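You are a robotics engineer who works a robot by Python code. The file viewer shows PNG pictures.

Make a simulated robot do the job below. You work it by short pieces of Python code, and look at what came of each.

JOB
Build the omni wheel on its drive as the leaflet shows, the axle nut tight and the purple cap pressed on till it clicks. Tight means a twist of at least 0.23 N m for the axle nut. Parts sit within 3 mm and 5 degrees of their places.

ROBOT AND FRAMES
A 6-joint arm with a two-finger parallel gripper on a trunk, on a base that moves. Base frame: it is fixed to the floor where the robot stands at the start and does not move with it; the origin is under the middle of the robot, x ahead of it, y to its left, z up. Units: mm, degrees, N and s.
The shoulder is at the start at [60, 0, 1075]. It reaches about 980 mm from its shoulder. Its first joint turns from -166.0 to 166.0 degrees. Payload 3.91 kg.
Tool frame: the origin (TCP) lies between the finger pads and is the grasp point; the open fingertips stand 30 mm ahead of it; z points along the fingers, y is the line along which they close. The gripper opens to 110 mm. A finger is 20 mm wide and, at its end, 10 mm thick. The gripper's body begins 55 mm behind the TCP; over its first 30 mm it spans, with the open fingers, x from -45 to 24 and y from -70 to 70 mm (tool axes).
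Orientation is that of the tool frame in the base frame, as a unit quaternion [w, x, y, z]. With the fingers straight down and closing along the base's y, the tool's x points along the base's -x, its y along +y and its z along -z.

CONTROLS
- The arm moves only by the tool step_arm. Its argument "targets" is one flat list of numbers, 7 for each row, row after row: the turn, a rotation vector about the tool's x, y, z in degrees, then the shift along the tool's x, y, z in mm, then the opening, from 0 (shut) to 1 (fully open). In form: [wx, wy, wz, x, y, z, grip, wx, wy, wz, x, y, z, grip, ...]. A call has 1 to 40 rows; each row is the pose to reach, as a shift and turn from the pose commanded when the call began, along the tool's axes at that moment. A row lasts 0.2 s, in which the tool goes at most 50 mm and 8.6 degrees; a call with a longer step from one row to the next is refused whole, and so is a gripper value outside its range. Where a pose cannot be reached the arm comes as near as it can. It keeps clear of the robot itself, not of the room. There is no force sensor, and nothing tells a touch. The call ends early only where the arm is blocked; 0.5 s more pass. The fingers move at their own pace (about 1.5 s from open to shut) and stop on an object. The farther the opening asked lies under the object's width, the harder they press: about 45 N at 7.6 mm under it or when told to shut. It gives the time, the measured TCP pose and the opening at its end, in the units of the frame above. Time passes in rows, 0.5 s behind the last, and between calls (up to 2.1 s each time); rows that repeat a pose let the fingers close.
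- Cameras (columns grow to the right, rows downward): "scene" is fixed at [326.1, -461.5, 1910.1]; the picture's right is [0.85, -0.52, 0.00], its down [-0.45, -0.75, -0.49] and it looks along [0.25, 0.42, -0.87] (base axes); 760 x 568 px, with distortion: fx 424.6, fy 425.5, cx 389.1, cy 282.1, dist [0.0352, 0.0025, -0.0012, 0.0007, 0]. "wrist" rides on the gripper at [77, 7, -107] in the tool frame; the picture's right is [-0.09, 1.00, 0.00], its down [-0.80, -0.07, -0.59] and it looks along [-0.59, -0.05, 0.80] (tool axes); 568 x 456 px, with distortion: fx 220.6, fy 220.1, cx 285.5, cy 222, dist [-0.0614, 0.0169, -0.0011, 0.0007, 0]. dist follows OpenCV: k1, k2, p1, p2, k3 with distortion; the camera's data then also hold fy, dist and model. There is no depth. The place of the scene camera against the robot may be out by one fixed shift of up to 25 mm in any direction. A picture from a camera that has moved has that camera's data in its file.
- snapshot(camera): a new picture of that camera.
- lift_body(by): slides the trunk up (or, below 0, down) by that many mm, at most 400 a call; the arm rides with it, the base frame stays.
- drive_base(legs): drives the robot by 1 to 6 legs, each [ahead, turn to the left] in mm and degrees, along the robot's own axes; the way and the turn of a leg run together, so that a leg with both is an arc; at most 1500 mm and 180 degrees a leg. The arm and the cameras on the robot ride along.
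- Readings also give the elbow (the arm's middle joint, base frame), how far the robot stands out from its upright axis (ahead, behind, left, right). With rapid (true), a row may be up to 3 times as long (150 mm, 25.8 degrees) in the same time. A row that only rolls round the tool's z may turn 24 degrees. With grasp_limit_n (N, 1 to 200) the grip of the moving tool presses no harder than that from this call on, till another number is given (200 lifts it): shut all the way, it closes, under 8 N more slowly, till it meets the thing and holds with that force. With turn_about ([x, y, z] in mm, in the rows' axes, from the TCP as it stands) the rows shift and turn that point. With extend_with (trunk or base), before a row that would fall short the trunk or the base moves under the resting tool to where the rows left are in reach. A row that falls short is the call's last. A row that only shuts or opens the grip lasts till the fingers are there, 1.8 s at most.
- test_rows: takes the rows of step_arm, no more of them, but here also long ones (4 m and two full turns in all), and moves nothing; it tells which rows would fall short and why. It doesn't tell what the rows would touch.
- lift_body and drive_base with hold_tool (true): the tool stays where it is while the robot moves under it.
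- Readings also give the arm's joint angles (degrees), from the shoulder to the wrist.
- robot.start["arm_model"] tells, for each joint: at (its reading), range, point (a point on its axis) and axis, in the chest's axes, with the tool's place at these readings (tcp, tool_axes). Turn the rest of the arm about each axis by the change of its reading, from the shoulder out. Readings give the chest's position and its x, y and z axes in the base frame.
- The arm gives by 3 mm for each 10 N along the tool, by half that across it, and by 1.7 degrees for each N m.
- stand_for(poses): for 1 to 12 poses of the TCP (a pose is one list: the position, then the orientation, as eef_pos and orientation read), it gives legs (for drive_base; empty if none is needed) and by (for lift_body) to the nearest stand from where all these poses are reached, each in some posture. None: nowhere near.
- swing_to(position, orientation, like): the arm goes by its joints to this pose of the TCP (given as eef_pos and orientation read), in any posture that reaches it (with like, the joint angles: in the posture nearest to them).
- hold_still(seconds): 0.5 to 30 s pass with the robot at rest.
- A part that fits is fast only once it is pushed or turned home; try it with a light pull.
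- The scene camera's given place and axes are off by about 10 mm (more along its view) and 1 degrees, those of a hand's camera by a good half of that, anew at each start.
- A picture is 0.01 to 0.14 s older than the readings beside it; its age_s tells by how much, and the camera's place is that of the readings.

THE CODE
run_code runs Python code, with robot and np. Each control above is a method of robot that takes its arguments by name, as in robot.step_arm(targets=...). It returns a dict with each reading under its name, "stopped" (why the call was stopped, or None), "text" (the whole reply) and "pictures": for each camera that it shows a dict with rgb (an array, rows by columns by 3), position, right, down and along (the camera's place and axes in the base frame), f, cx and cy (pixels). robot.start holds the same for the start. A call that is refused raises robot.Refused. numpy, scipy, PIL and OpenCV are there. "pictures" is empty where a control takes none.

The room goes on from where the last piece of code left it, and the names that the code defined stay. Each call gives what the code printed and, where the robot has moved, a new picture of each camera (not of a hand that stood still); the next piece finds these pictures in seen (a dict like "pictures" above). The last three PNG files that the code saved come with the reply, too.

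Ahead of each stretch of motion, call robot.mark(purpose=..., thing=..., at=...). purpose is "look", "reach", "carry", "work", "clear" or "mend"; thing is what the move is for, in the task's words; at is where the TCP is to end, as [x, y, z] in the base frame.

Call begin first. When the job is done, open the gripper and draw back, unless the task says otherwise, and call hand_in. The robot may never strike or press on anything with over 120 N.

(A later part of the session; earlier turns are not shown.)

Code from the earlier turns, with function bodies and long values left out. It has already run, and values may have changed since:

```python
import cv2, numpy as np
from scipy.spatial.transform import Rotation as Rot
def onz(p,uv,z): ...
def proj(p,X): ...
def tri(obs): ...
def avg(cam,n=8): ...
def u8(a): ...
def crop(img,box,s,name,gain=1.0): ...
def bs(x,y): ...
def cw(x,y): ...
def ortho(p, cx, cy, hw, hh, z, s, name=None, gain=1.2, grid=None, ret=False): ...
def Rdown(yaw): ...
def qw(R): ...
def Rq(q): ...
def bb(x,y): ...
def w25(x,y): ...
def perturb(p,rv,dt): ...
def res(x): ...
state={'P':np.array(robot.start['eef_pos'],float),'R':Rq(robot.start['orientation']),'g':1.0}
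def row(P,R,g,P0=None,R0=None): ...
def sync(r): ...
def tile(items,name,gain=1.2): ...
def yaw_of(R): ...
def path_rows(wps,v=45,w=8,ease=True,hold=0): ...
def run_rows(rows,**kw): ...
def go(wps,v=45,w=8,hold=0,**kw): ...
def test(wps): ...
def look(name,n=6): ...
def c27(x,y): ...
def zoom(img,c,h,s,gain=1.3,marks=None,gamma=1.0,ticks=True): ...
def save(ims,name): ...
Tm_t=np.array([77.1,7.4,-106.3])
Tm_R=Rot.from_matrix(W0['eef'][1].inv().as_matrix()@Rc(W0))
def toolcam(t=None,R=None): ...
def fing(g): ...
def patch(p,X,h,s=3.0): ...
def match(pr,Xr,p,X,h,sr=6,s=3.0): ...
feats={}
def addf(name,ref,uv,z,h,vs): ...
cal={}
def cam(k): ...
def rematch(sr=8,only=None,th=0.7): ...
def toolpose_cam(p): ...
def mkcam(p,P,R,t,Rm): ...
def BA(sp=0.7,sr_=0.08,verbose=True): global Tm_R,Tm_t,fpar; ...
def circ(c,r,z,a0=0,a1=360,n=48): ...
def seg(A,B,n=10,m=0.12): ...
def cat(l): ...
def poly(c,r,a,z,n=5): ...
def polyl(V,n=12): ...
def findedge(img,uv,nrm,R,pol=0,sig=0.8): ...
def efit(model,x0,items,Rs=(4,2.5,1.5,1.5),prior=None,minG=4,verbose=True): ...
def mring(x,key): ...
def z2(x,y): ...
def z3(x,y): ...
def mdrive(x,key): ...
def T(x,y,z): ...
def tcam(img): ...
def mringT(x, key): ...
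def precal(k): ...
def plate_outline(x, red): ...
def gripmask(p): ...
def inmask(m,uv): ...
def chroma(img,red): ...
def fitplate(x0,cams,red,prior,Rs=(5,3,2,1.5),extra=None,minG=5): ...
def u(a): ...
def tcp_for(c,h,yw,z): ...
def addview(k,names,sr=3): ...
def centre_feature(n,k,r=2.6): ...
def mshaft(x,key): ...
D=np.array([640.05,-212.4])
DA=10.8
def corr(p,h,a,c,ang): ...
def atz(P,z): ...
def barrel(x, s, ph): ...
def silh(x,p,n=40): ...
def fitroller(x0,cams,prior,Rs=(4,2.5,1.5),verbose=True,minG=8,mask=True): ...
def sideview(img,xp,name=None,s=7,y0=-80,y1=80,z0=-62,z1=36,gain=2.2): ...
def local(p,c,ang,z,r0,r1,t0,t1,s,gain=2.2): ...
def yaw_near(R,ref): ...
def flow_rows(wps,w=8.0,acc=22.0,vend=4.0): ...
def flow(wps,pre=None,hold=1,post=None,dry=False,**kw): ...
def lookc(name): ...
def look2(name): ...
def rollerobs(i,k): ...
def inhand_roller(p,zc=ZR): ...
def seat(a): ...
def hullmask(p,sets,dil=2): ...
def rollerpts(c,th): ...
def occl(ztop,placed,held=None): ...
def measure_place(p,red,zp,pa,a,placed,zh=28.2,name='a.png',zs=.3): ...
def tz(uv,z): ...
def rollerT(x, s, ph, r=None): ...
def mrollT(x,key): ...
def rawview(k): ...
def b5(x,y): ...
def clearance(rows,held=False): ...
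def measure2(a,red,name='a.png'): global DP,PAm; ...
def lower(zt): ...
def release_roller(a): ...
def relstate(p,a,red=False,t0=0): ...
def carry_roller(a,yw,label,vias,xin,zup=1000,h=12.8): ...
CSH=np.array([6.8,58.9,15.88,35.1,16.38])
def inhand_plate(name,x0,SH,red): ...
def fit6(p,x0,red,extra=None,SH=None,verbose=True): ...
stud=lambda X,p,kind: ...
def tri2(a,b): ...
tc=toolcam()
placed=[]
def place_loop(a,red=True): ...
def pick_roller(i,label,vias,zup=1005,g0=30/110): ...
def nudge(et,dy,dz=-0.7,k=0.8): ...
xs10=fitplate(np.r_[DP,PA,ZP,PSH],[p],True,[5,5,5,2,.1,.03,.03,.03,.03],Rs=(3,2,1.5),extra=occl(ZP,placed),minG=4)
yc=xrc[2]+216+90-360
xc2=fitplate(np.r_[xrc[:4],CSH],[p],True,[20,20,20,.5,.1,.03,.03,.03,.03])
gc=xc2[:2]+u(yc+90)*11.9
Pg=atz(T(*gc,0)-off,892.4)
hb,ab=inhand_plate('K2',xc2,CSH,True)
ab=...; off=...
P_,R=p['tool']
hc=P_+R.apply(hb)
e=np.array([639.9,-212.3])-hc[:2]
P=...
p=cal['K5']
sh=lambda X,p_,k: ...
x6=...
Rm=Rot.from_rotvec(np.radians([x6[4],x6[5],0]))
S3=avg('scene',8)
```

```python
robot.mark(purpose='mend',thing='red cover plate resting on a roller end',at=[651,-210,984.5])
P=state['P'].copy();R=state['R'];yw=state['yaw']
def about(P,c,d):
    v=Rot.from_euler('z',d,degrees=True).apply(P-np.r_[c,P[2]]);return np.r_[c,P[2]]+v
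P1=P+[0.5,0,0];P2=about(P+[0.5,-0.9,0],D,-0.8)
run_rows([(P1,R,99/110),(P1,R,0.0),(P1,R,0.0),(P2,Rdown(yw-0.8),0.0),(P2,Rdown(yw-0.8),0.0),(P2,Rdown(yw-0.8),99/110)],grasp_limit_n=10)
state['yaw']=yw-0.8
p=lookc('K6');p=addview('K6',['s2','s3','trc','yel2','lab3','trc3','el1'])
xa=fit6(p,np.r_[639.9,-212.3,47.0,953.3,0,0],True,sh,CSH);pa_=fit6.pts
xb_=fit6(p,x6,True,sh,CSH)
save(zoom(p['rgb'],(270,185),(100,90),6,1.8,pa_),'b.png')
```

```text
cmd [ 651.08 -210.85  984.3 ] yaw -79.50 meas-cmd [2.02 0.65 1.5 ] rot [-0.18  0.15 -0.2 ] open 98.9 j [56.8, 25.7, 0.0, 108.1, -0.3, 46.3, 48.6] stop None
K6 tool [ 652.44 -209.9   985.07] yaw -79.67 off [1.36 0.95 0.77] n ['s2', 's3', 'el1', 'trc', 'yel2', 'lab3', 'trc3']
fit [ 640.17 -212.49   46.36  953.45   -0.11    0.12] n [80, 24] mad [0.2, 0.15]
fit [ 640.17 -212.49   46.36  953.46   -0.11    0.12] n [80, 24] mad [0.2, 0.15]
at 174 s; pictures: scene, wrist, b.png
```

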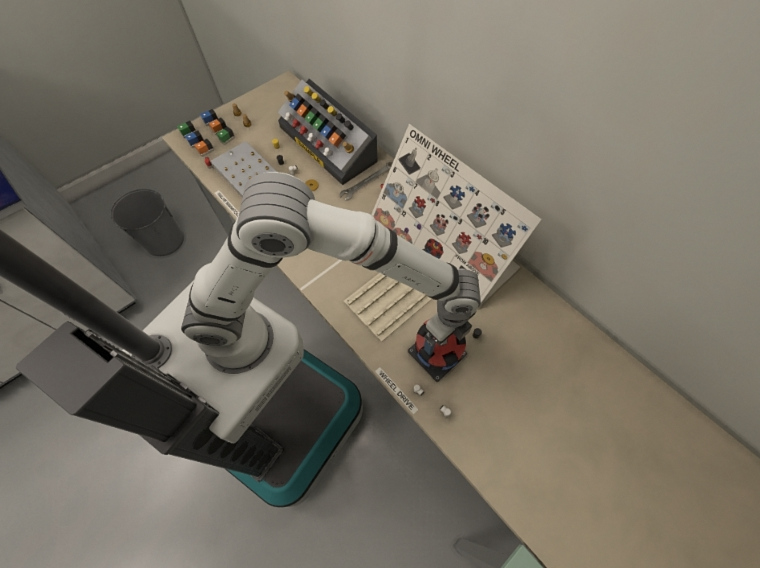

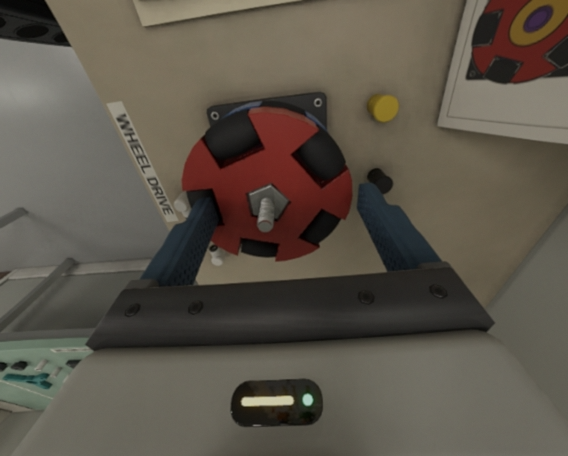

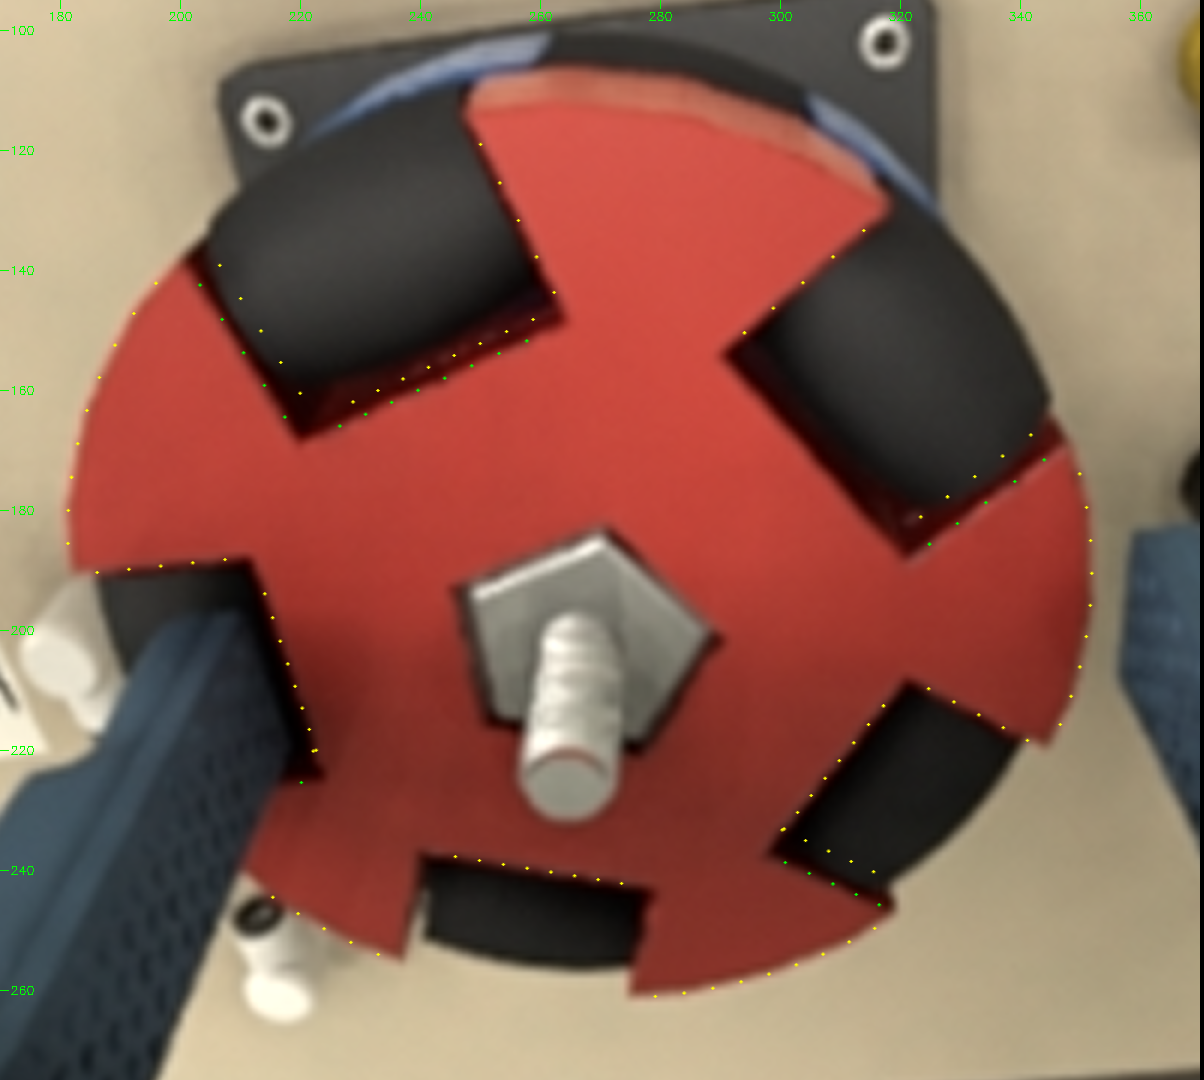

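```python
xw=efit(lambda x,key: circ(x,x[3],x[2],*( (-70,150) if key!='WB' else (-10,150)),24),[604,446,865,22],[(k,cal[k],cal[k]['rgb']) for k in ('W1','WA','W2')],Rs=(4,2.5,1.5))
off=np.array([1.0,0.2,0.0])
robot.mark(purpose='reach',thing='yellow washer',at=[float(xw[0]),float(xw[1]),891.5])
P=state['P'].copy();c=xw[:2]
wps=[(atz(P,1026),None,0.92,25,14),(T(625,-80,1026),-60,0.8,48,40),(T(*c,975)-off,11,0.52,48,30),(T(*c,925)-off,11,0.52,18)]
print(clearance(flow(wps,dry=True)))
flow(wps,hold=1)
p=look2('Y1')
def mwash(x,key): return cat([circ(x,x[3],x[2],11-110,11+110,30),circ(x,x[4],x[2],n=16),circ(x,x[3],x[2]-x[5],11+145,11+215,10)])
xw2=efit(mwash,[c[0],c[1],xw[2],22,5.5,5],[(0,p,p['rgb'])],prior=[10,10,.1,3,3,3],Rs=(5,3,1.5));print(p['tool'][0]-state['P'])
save([zoom(p['rgb'],(285,180),(45,45),8,1.6,[(proj(p,mwash(xw2,0)[0]),(255,0,0))]),zoom(cal['WB']['rgb'],(540,305),(28,28),10,1.6)],'b.png')
```

```text
fit [606.18 446.08 862.95  22.14] n [24, 24, 15] mad [0.09, 0.18, 0.14]
26.02974773138919
20 rows
cmd [605.18 445.88 925.  ] yaw 11.00 meas-cmd [1.22 0.52 0.1 ] rot [ 0.01 -0.11  0.02] open 56.6 j [-20.8, 36.3, 0.0, 100.6, -0.2, 43.0, 35.3] stop None
fit [607.84 446.05 862.95  21.77   5.59   1.46] n [56] mad [0.09]
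[ 1.17 -0.66 -0.34]
at 179 s; pictures: scene, wrist, b.png
```

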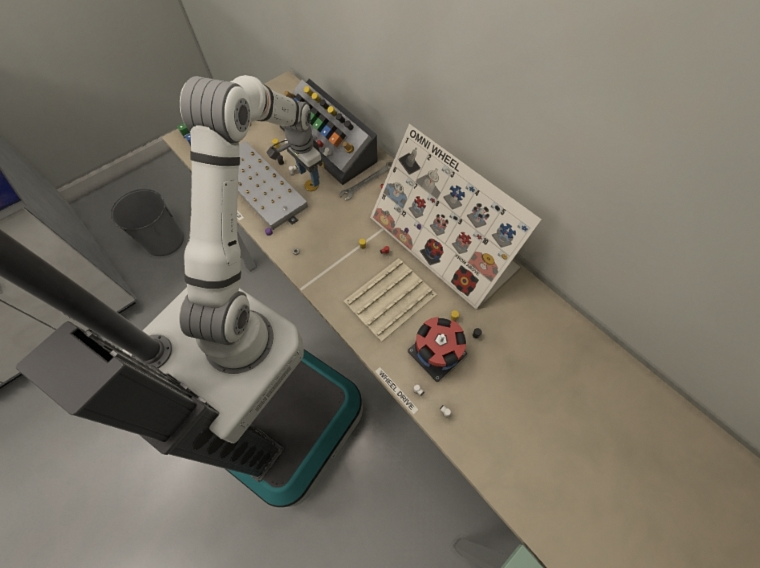

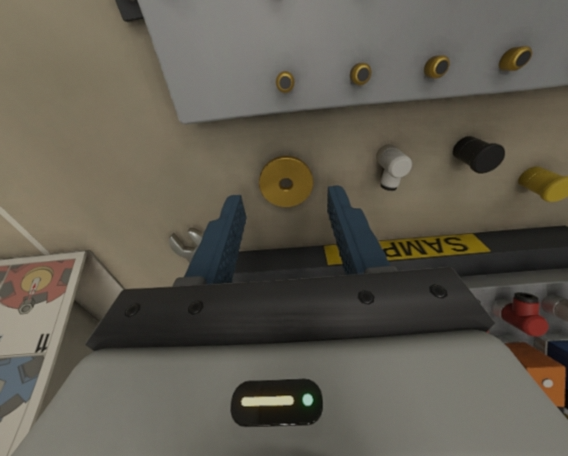

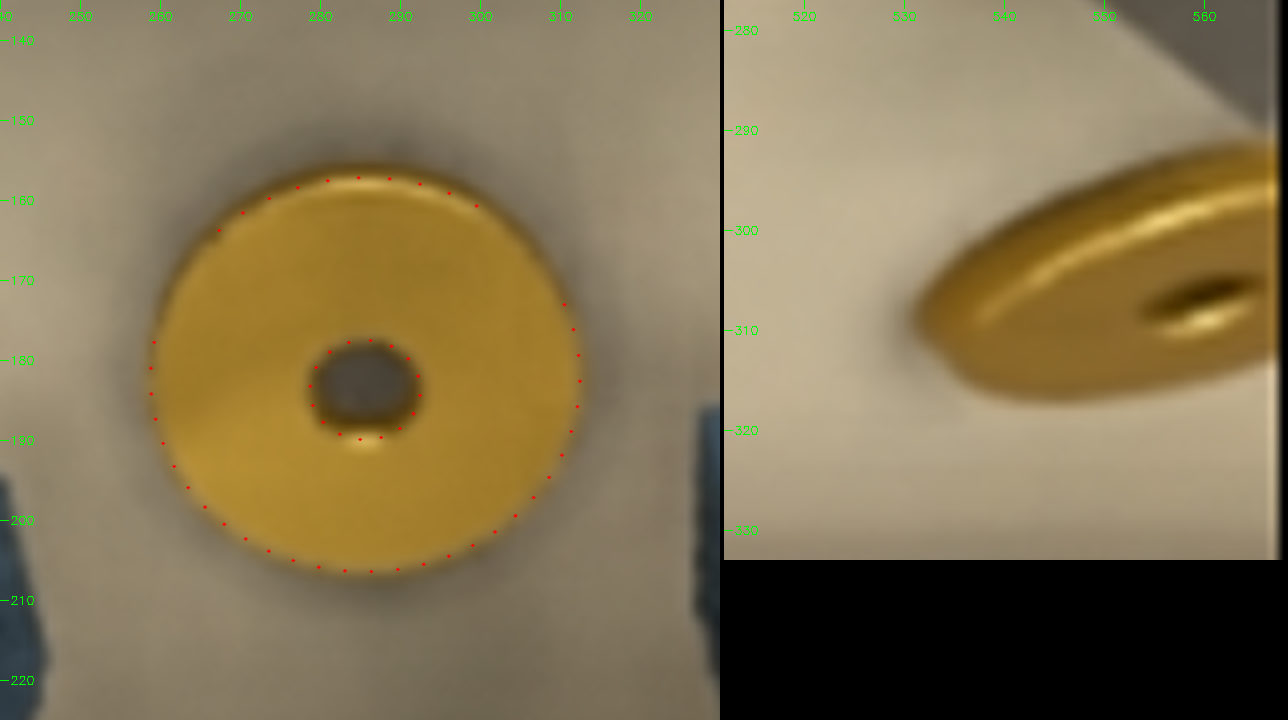

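```python
off=p['tool'][0]-state['P']
Pg=atz(T(xw2[0]-0.5,xw2[1],0)-off,890.3)
flow([(atz(Pg,897),11,0.5,14),(Pg,11,0.5,5)],hold=0,post=[0.0],grasp_limit_n=25)
p=look2('Y2');print(p['tool'][0]-state['P'])
def mwT(x,key): # x,y,ztop,ro,ri,zbot
    return cat([circ(x,x[3],x[2]+0.6,120,240,20),circ(x,x[3],x[5]-0.6,-45,45,16),circ(x,x[4],x[2]+0.4,-60,60,8),circ(x,x[4],x[5]-0.4,130,230,6)])
xwt=efit(mwT,[0,0,26.3,22,5.5,31.5],[(0,tc,p['rgb'])],prior=[5,5,3,.1,1,.5],Rs=(3,2,1.2))
save(zoom(p['rgb'],(285,200),(45,40),11,1.7,[(proj(tc,mwT(xwt,0)[0]),(255,0,0))]),'b.png')
```

```text
5 rows
cmd [606.17 446.71 890.3 ] yaw 11.00 meas-cmd [ 0.53  0.39 -0.9 ] rot [-0.24  0.09  0.02] open 43.2 j [-20.8, 40.0, 0.0, 100.5, -0.2, 39.7, 35.3] stop None
[ 0.84 -0.35 -1.  ]
fit [-1.51  0.   27.82 22.14  6.03 30.9 ] n [50] mad [0.11]
at 182 s; pictures: scene, wrist, b.png
```

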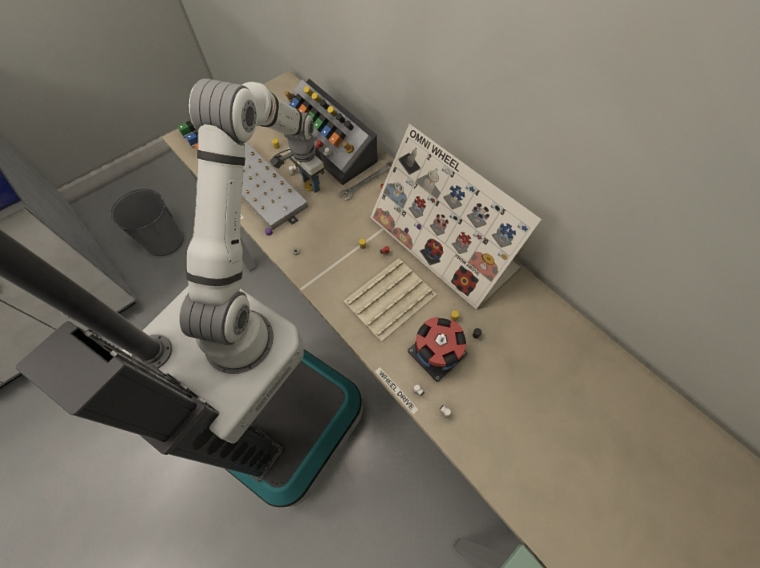

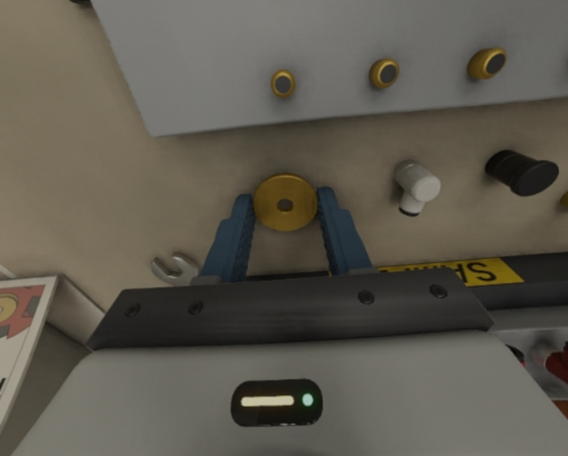

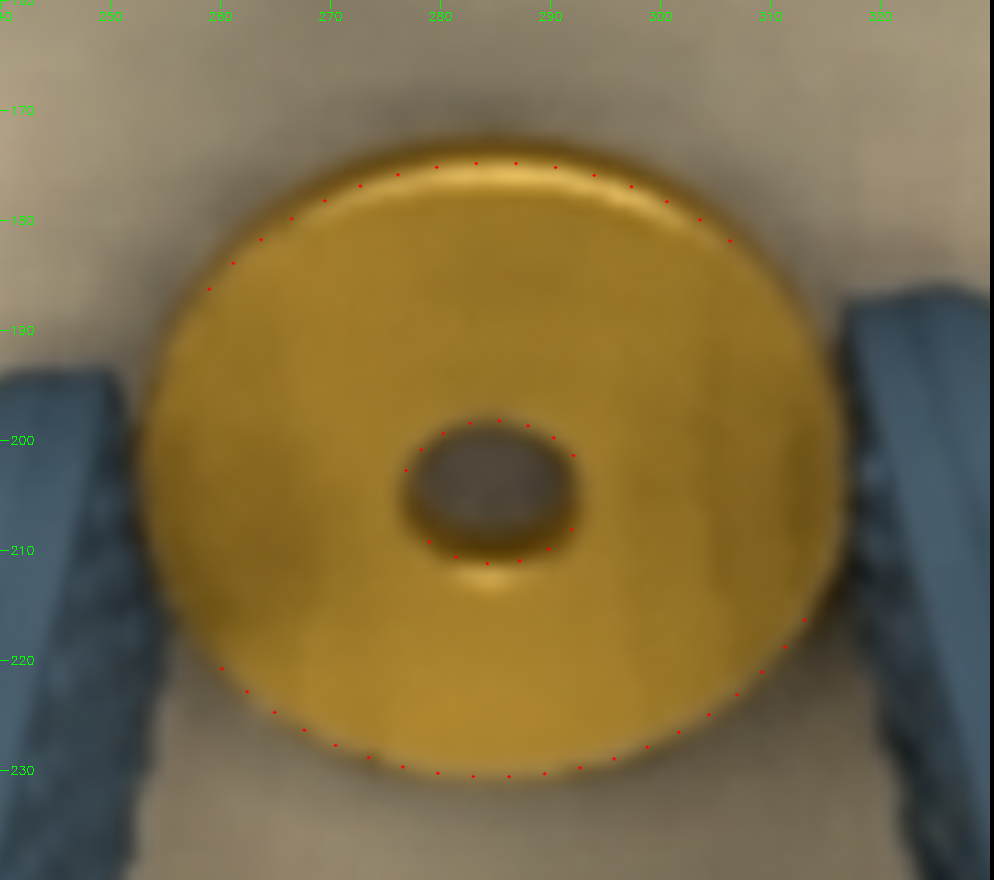

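```python
nb=onz(tc,np.array([285,172.6]),30.8);print(nb)
for t in (4,5,6): print(t,onz(tc,np.array([285,230.7]),31.2-t+0.4),onz(tc,np.array([284.5,198.2]),31.2-t+0.4),onz(tc,np.array([284.5,208.7]),30.8))
hw=np.array([nb[0]-21.8,0,31.2]);print(hw)
yw=-20;off=np.array([0.9,0.7,0.0])
Pt=tcp_for(D,hw,yw,1014.5)-off
robot.mark(purpose='carry',thing='yellow washer onto the stud',at=[640,-212.4,985.5])
P=state['P'].copy()
flow([(atz(P,900),None,None,8),(atz(P,970),None,None,30,25),(T(625,-60,1032),yw+4,None,48,40),(atz(Pt,1032),yw,None,35,6),(Pt,yw,None,12)],hold=1)
p=lookc('Y3');p=addview('Y3',['s2','el1','el2','trs2','yel2','blk'])
P,R=p['tool'];print('hole',P+R.apply(hw))
save([zoom(p['rgb'],(285,200),(45,40),9,1.7,[(proj(p,circ(D,4.5,980.5,n=24)[0]),(0,255,0)),(proj(tc,circ(hw,5.5,31.2,n=24)[0]),(255,0,0))]),zoom(cal['Y2']['rgb'],(285,200),(45,40),9,1.7,[(proj(tc,circ(hw,5.5,31.2,n=24)[0]),(255,0,0))])],'b.png')
```

```text
[21.82  2.38 30.8 ]
4 [-22.94  -2.12  27.6 ] [ 4.93  0.34 27.6 ] [-5.5  -0.71 30.8 ]
5 [-22.14  -2.04  26.6 ] [ 5.51  0.4  26.6 ] [-5.5  -0.71 30.8 ]
6 [-21.35  -1.97  25.6 ] [ 6.09  0.45 25.6 ] [-5.5  -0.71 30.8 ]
[ 0.02  0.   31.2 ]
21 rows
cmd [ 639.17 -213.11 1014.5 ] yaw -20.00 meas-cmd [ 0.53 -0.29  1.3 ] rot [-0.11  0.02  0.19] open 43.2 j [57.9, 22.0, 0.0, 108.4, -0.2, 49.6, -12.5] stop None
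no match blk Y3 0.0
Y3 tool [ 639.65 -213.18 1015.44] yaw -19.81 off [ 0.48 -0.07  0.94] n ['s2', 'el1', 'el2', 'trs2', 'yel2']
hole [ 639.58 -213.25  984.24]
at 187 s; pictures: scene, wrist, b.png
```

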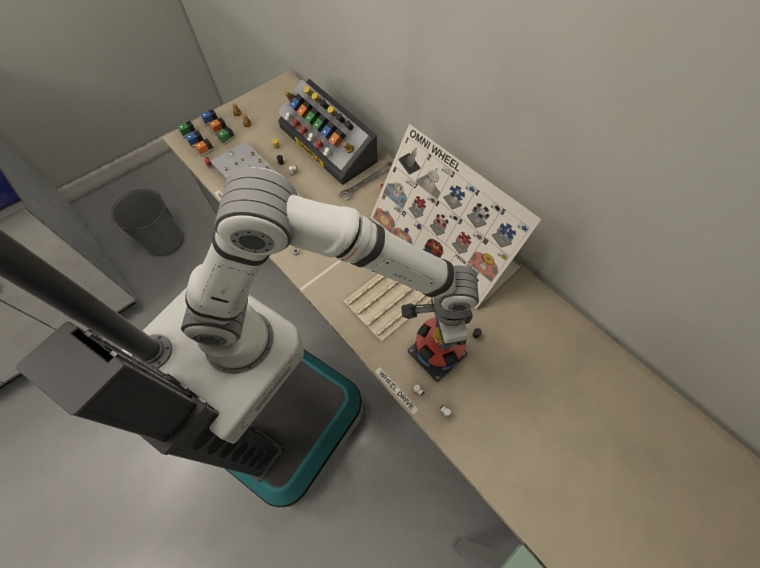

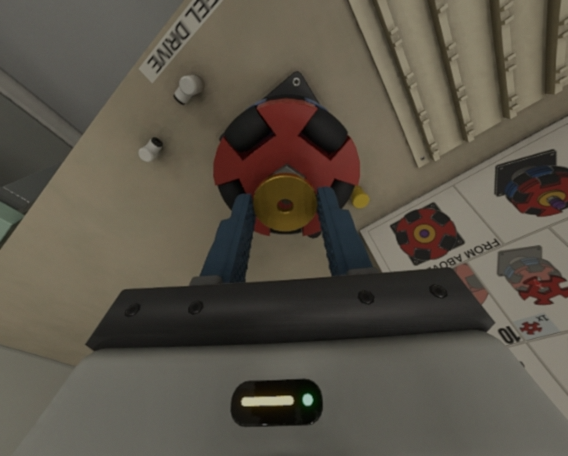

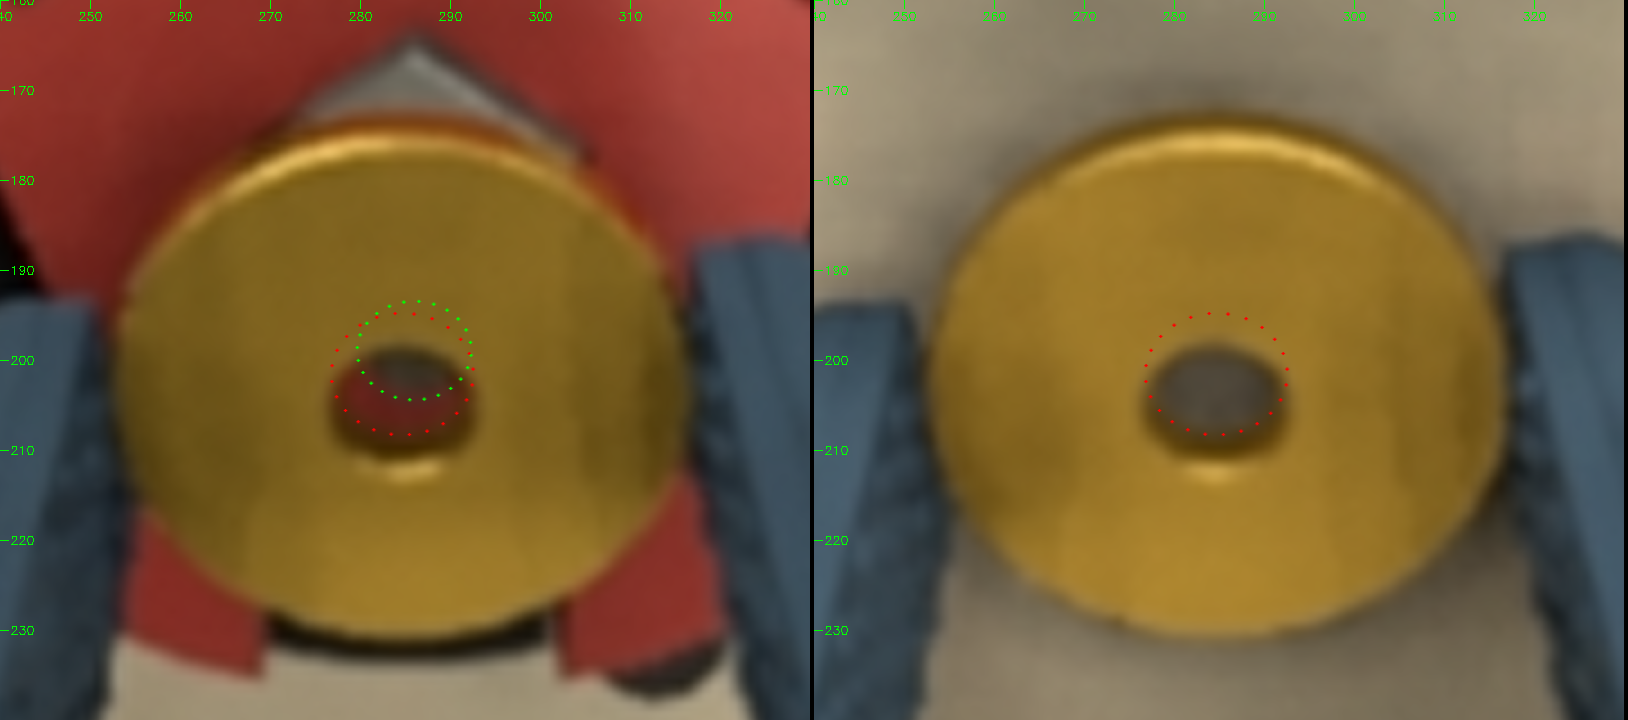

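```python
DS=np.array([640.2,-212.2])
P=state['P'].copy()+[0.4,0.95,0]
flow([(atz(P,1013),None,None,1.5),(atz(P,1005),None,None,2.5),(atz(P,985),None,None,6)],hold=0)
p=look2('Y4');print(p['tool'][0]-state['P'])
save([zoom(p['rgb'],(285,200),(55,45),9,1.7,[(proj(tc,circ(hw,22,26.6,n=48)[0]),(255,0,0))])],'b.png')
```

```text
8 rows
cmd [ 639.57 -212.16  985.  ] yaw -20.00 meas-cmd [1.83 0.16 1.9 ] rot [-0.09  0.13  0.19] open 43.2 j [57.8, 24.5, 0.0, 109.8, -0.2, 45.7, -12.4] stop None
[ 0.79 -0.09  1.33]
at 189 s; pictures: scene, wrist, b.png
```

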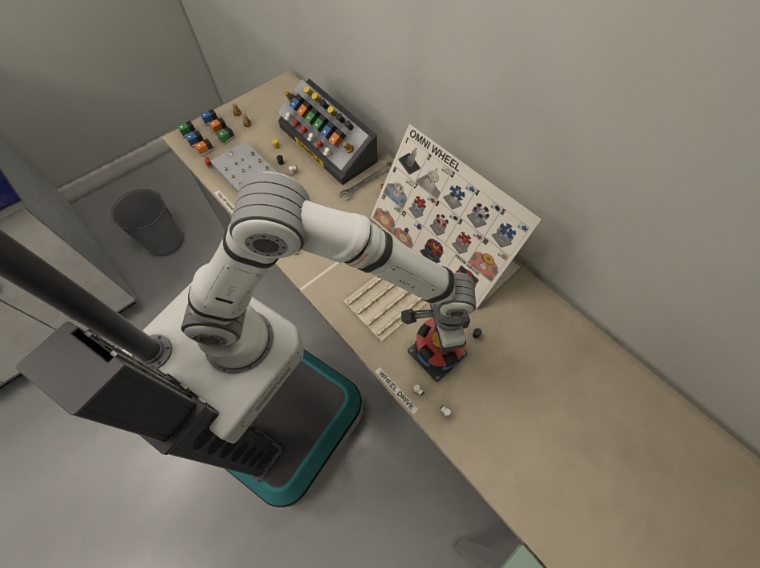

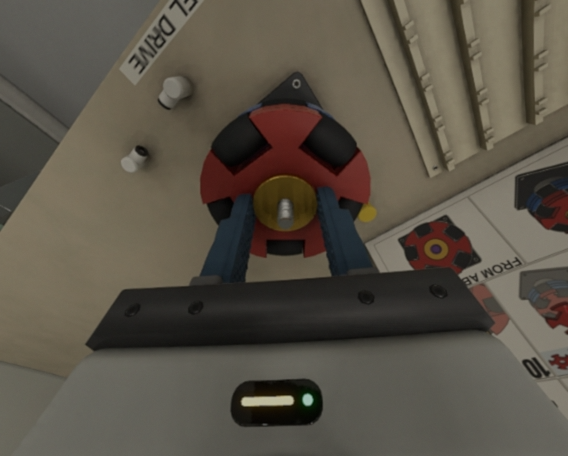

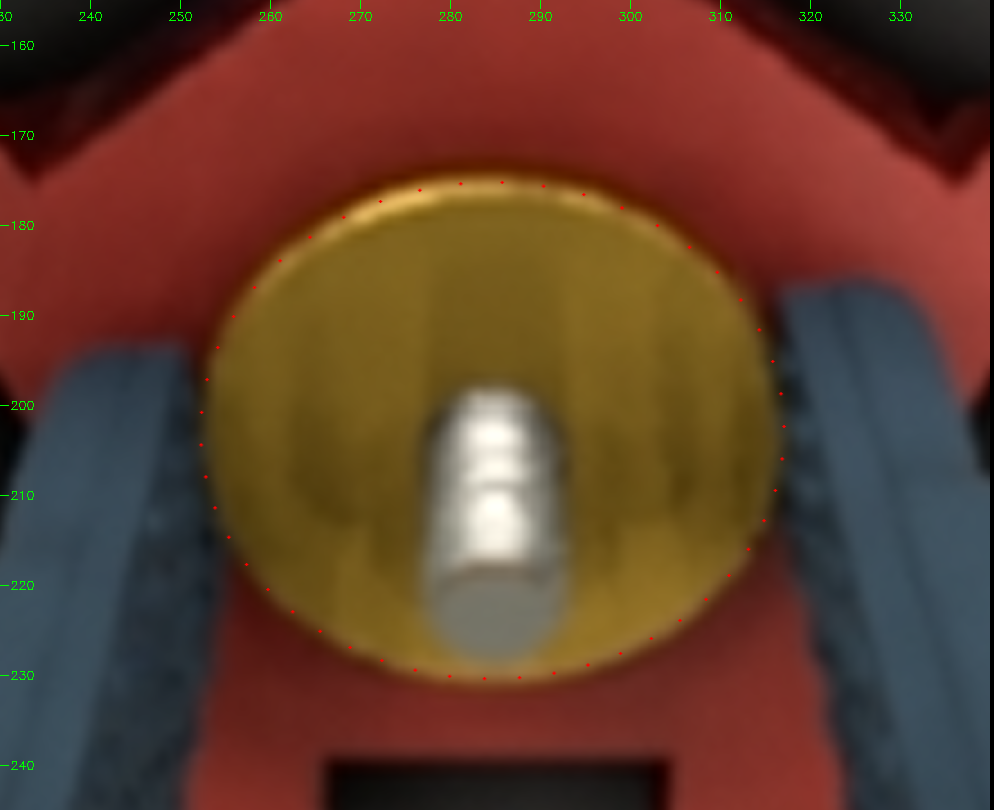

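```python
def mnut_factory(x0,cams):
    def m(x,key):
        p=cams[key];C=p['position'];Tp=poly(x,x[4],x[2],x[3],6);B=poly(x,x[4],x[2],x[3]-x[5],6);V0=poly(x0,x0[4],x0[2],0,6);l=[]
        for i in range(6):
            j=(i+1)%6;mid=(V0[i]+V0[j])[:2]/2;n=mid-x0[:2];n/=np.linalg.norm(n);fc=n@(C[:2]-mid)/abs(C[2]-x0[3])
            if fc<0.02 or fc>0.25: l.append(seg(Tp[i],Tp[j],5,.2))
            if fc>0.25: l.append(seg(B[i],B[j],5,.2))
        l.append(circ(x,x[6],x[3],n=16))
        return cat(l)
    return m
save([ortho(cal[k],459.5,246,20,20,867,9,grid=10,gain=1.5) for k in ('K1','K2','WB','WA')],'a.png')
save([zoom(cal[k]['rgb'],proj(cal[k],[459.5,246,864]),25,8,1.5) for k in ('K1','K2','WB','WA')],'b.png')
print(test([((640,-212,1026),-20),((560,60,1000),60),((460,246,950),120),((460,246,891),120)]))
print(robot.test_rows(targets=row(T(419,347,900),Rdown(11),1))['text'])
```

```text
every row is in reach
every row is in reach
at 189 s; pictures: scene, wrist, a.png, b.png
```

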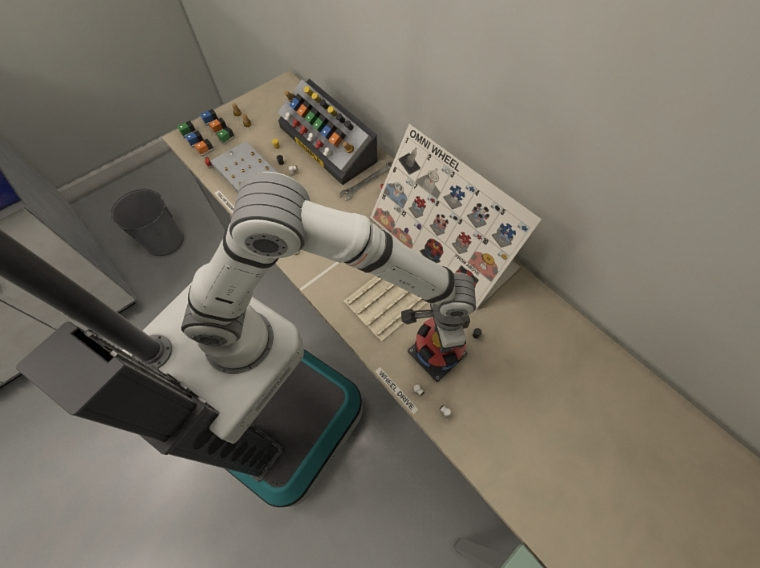

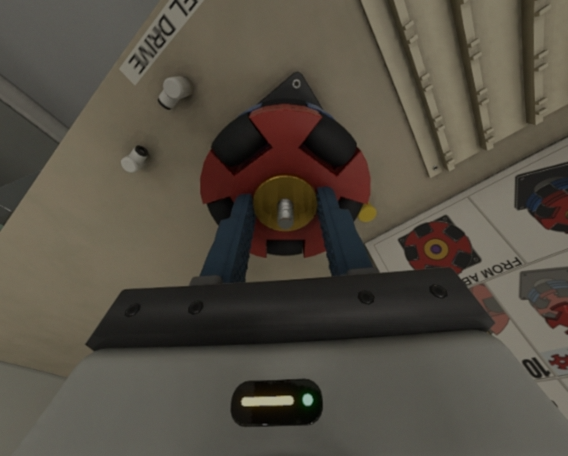

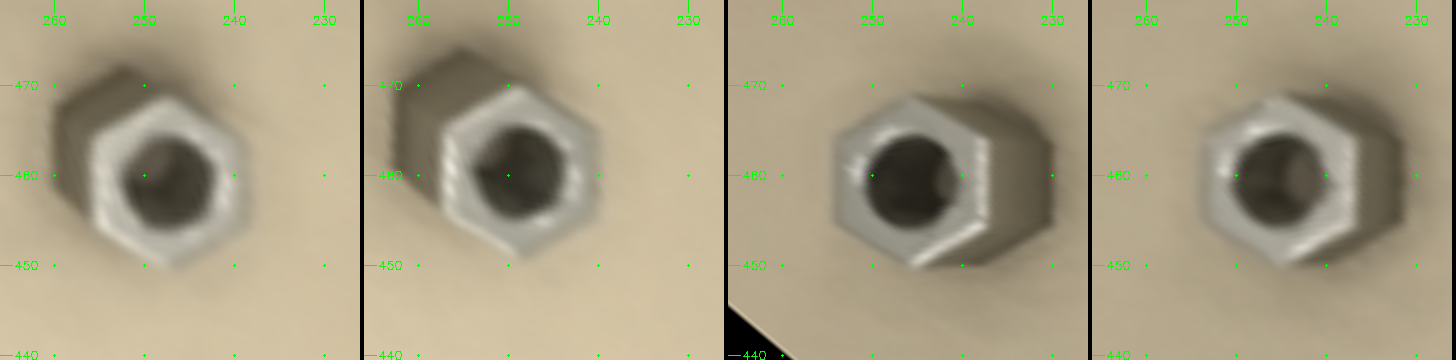

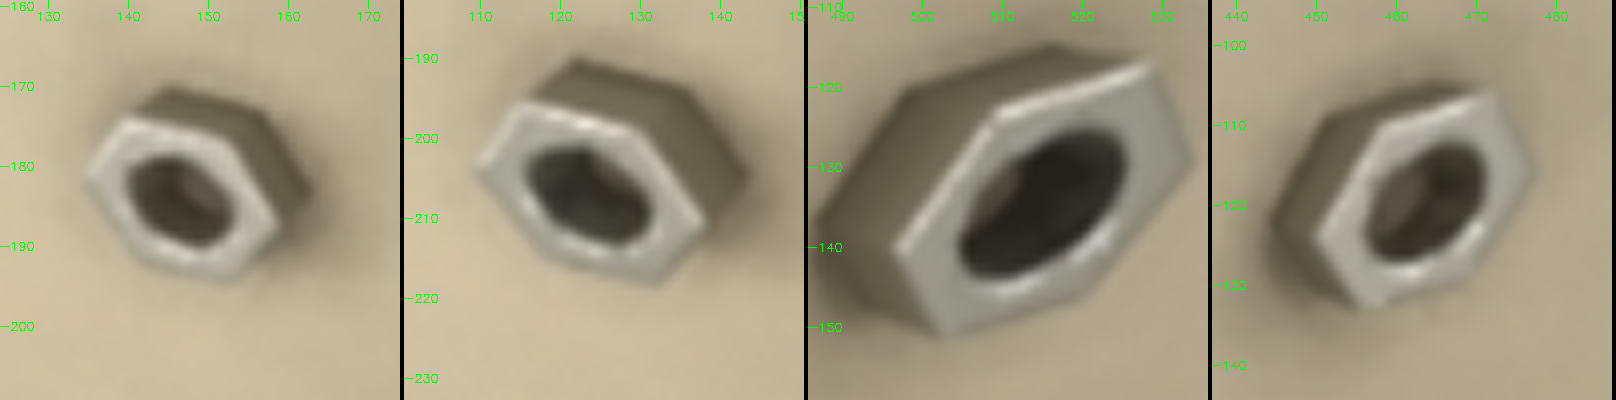

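```python
off=np.array([1.0,0.2,-0.2]);c=np.array([459.4,246.1])
print(test([((640,-212,1026),-20),((560,60,1000),30),((459,246,950),60),((459,246,890),60)]))
robot.mark(purpose='reach',thing='axle nut',at=[459.4,246.1,890.5])
P=state['P'].copy()
flow([(atz(P,1026),None,0.5,25,14),(T(595,-60,1026),0,0.45,48,40),(T(*c,965)-off,60,0.27,48,30),(T(*c,918)-off,60,0.27,18)],pre=[0.46],hold=1)
p=look2('N1')
x0=np.array([459.4,246.1,0,867,9.7,8,5.3]);xn=efit(mnut_factory(x0,[p]),x0,[(0,p,p['rgb'])],prior=[5,5,10,.1,.3,1,1],Rs=(3,2,1.2),minG=2);print(p['tool'][0]-state['P'])
save(zoom(p['rgb'],(285,185),(40,35),12,1.7,[(proj(p,mnut_factory(x0,[p])(xn,0)[0]),(255,0,0))]),'b.png')
```

```text
every row is in reach
17 rows
cmd [458.4 245.9 918.2] yaw 60.00 meas-cmd [ 1.1  1.1 -1.2] rot [-0.21  0.14  0.  ] open 30.0 j [-14.6, 14.2, 0.0, 144.3, -0.3, 21.8, -19.7] stop None
fit [460.31 246.29   0.02 867.     9.71   8.24   5.02] n [56] mad [0.16]
[ 1.55  0.58 -0.91]
at 193 s; pictures: scene, wrist, b.png
```

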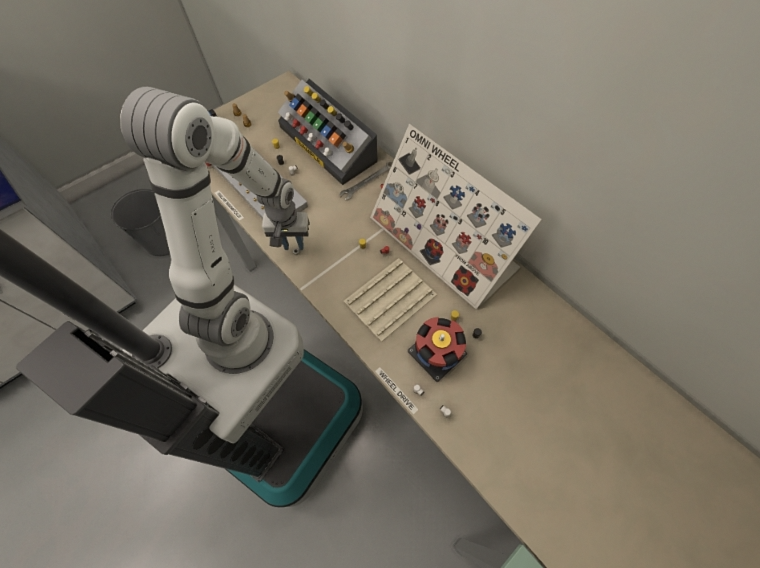

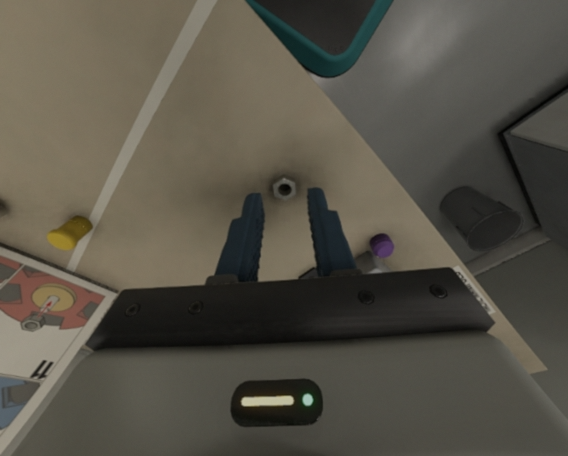

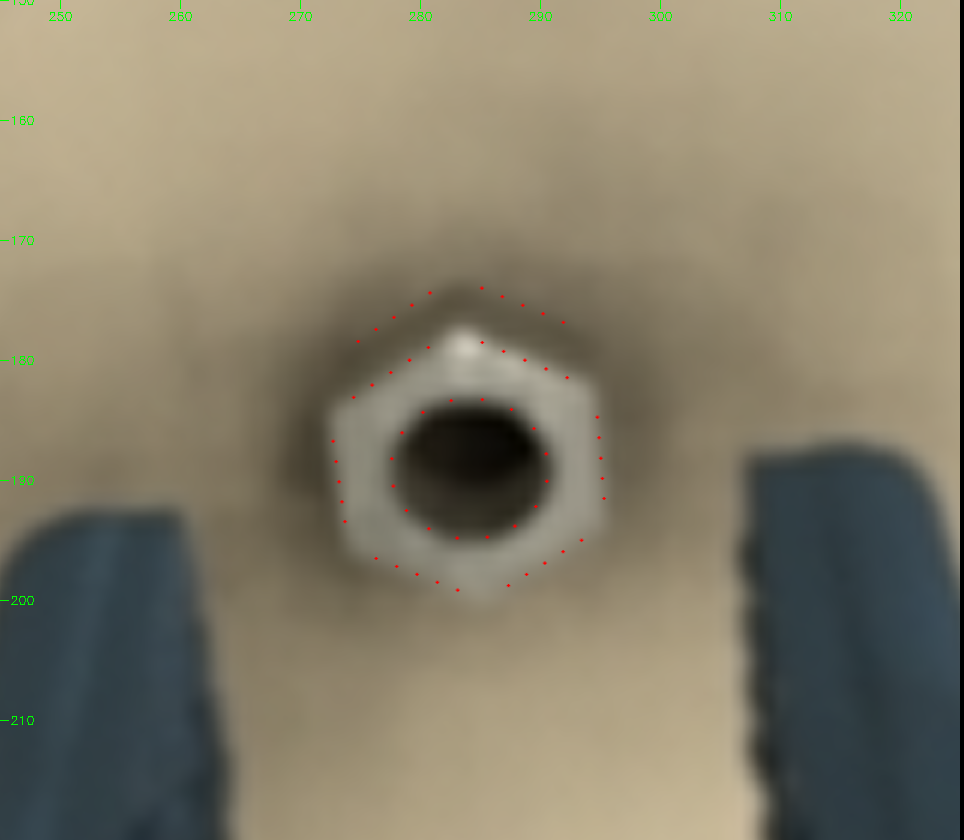

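```python
off=p['tool'][0]-state['P']
Pg=atz(T(xn[0]-0.1,xn[1]-0.2,0)-off,892.2)
flow([(Pg,60,0.24,10)],hold=0,post=[0.0],grasp_limit_n=200)
p=look2('N2');P,R=p['tool'];P=P.copy();P[2]=892.2-0.4;p=mkcam(p,P,R,Tm_t,Tm_R)
x0=np.array([P[0],P[1],0,867,9.7,8.2,5.0])
def mn2(x,key):
    Tp=poly(x,x[4],x[2],x[3],6);B=poly(x,x[4],x[2],x[3]-x[5],6)
    return cat([seg(Tp[i],Tp[(i+1)%6],5,.2) for i in (0,1,3,4)]+[circ(x,x[6],x[3],n=16)])
xn2=efit(mn2,x0,[(0,p,p['rgb'])],prior=[5,5,10,.05,.3,1,1],Rs=(3,2,1.2),minG=2)
hn=R.inv().apply(T(xn2[0],xn2[1],867)-P);print('in hand',hn,xn2[2]-yaw_of(R)+60)
save(zoom(p['rgb'],(285,200),(35,30),13,1.9,[(proj(p,mn2(xn2,0)[0]),(255,0,0))]),'b.png')
```

```text
4 rows
cmd [458.67 245.51 892.2 ] yaw 60.00 meas-cmd [ 0.53 -0.91  0.6 ] rot [ 0.21 -0.14  0.  ] open 16.2 j [-14.2, 18.6, 0.0, 145.2, 0.3, 16.0, -20.7] stop None
fit [459.59 246.1   -0.58 867.     9.88   8.2    5.08] n [35] mad [0.12]
in hand [-1.72  0.17 24.81] -0.6219573582809161
at 194 s; pictures: scene, wrist, b.png
```

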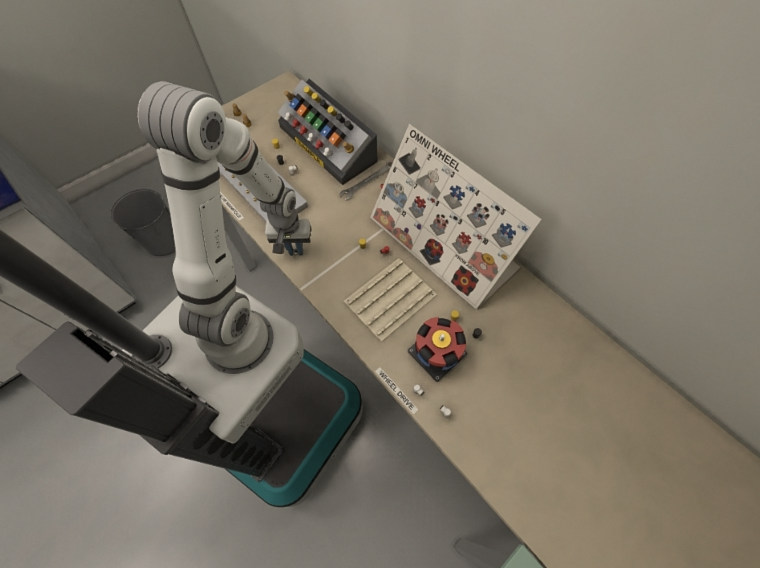

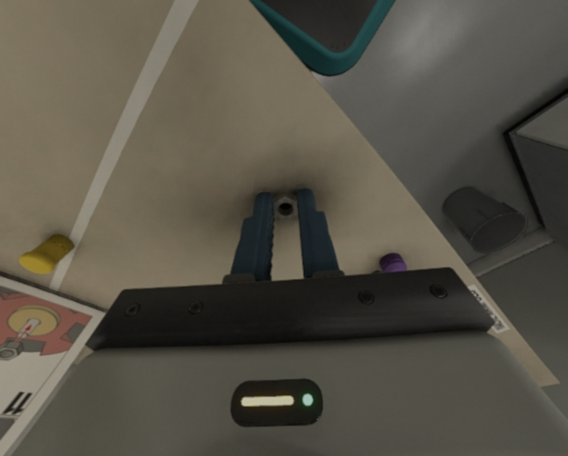

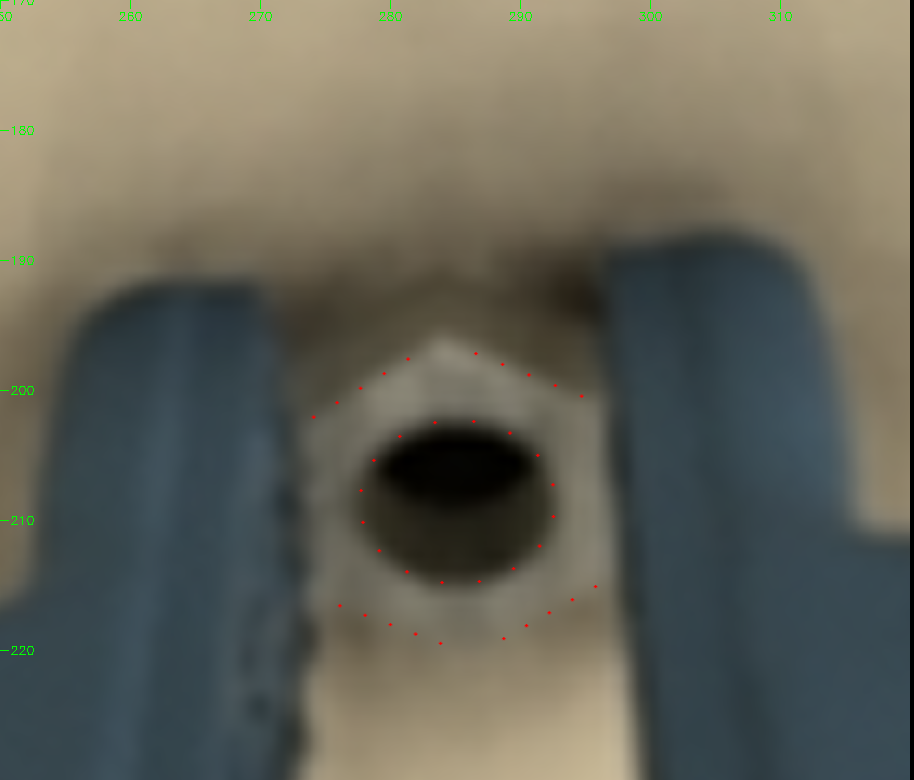

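```python
yw=130;off=np.array([0.9,0.5,0.4])
Pt=tcp_for(DS,hn,yw,1016)-off
print(test([((470,230,960),65),((600,-100,1032),120),(Pt,yw)]))
robot.mark(purpose='carry',thing='axle nut onto the stud',at=[640,-212,1012])
P=state['P'].copy()
flow([(atz(P,960),None,None,25,25),(T(600,-100,1034),120,None,48,40),(atz(Pt,1034),yw,None,35,6),(Pt,yw,None,12)],hold=1)
p=lookc('N3')
save(zoom(p['rgb'],(284,180),(284,180),2.7,1.4,[(proj(p,np.array([f['X'] for f in feats.values()])),(255,0,0),2)]),'a.png')
```

```text
every row is in reach
17 rows
cmd [ 640.54 -213.91 1015.6 ] yaw 130.00 meas-cmd [-0.14 -0.39  1.1 ] rot [ 0.1  -0.05 -0.05] open 16.1 j [58.1, 22.1, 0.0, 108.0, 0.2, 49.9, -162.8] stop None
at 198 s; pictures: scene, wrist, a.png
```

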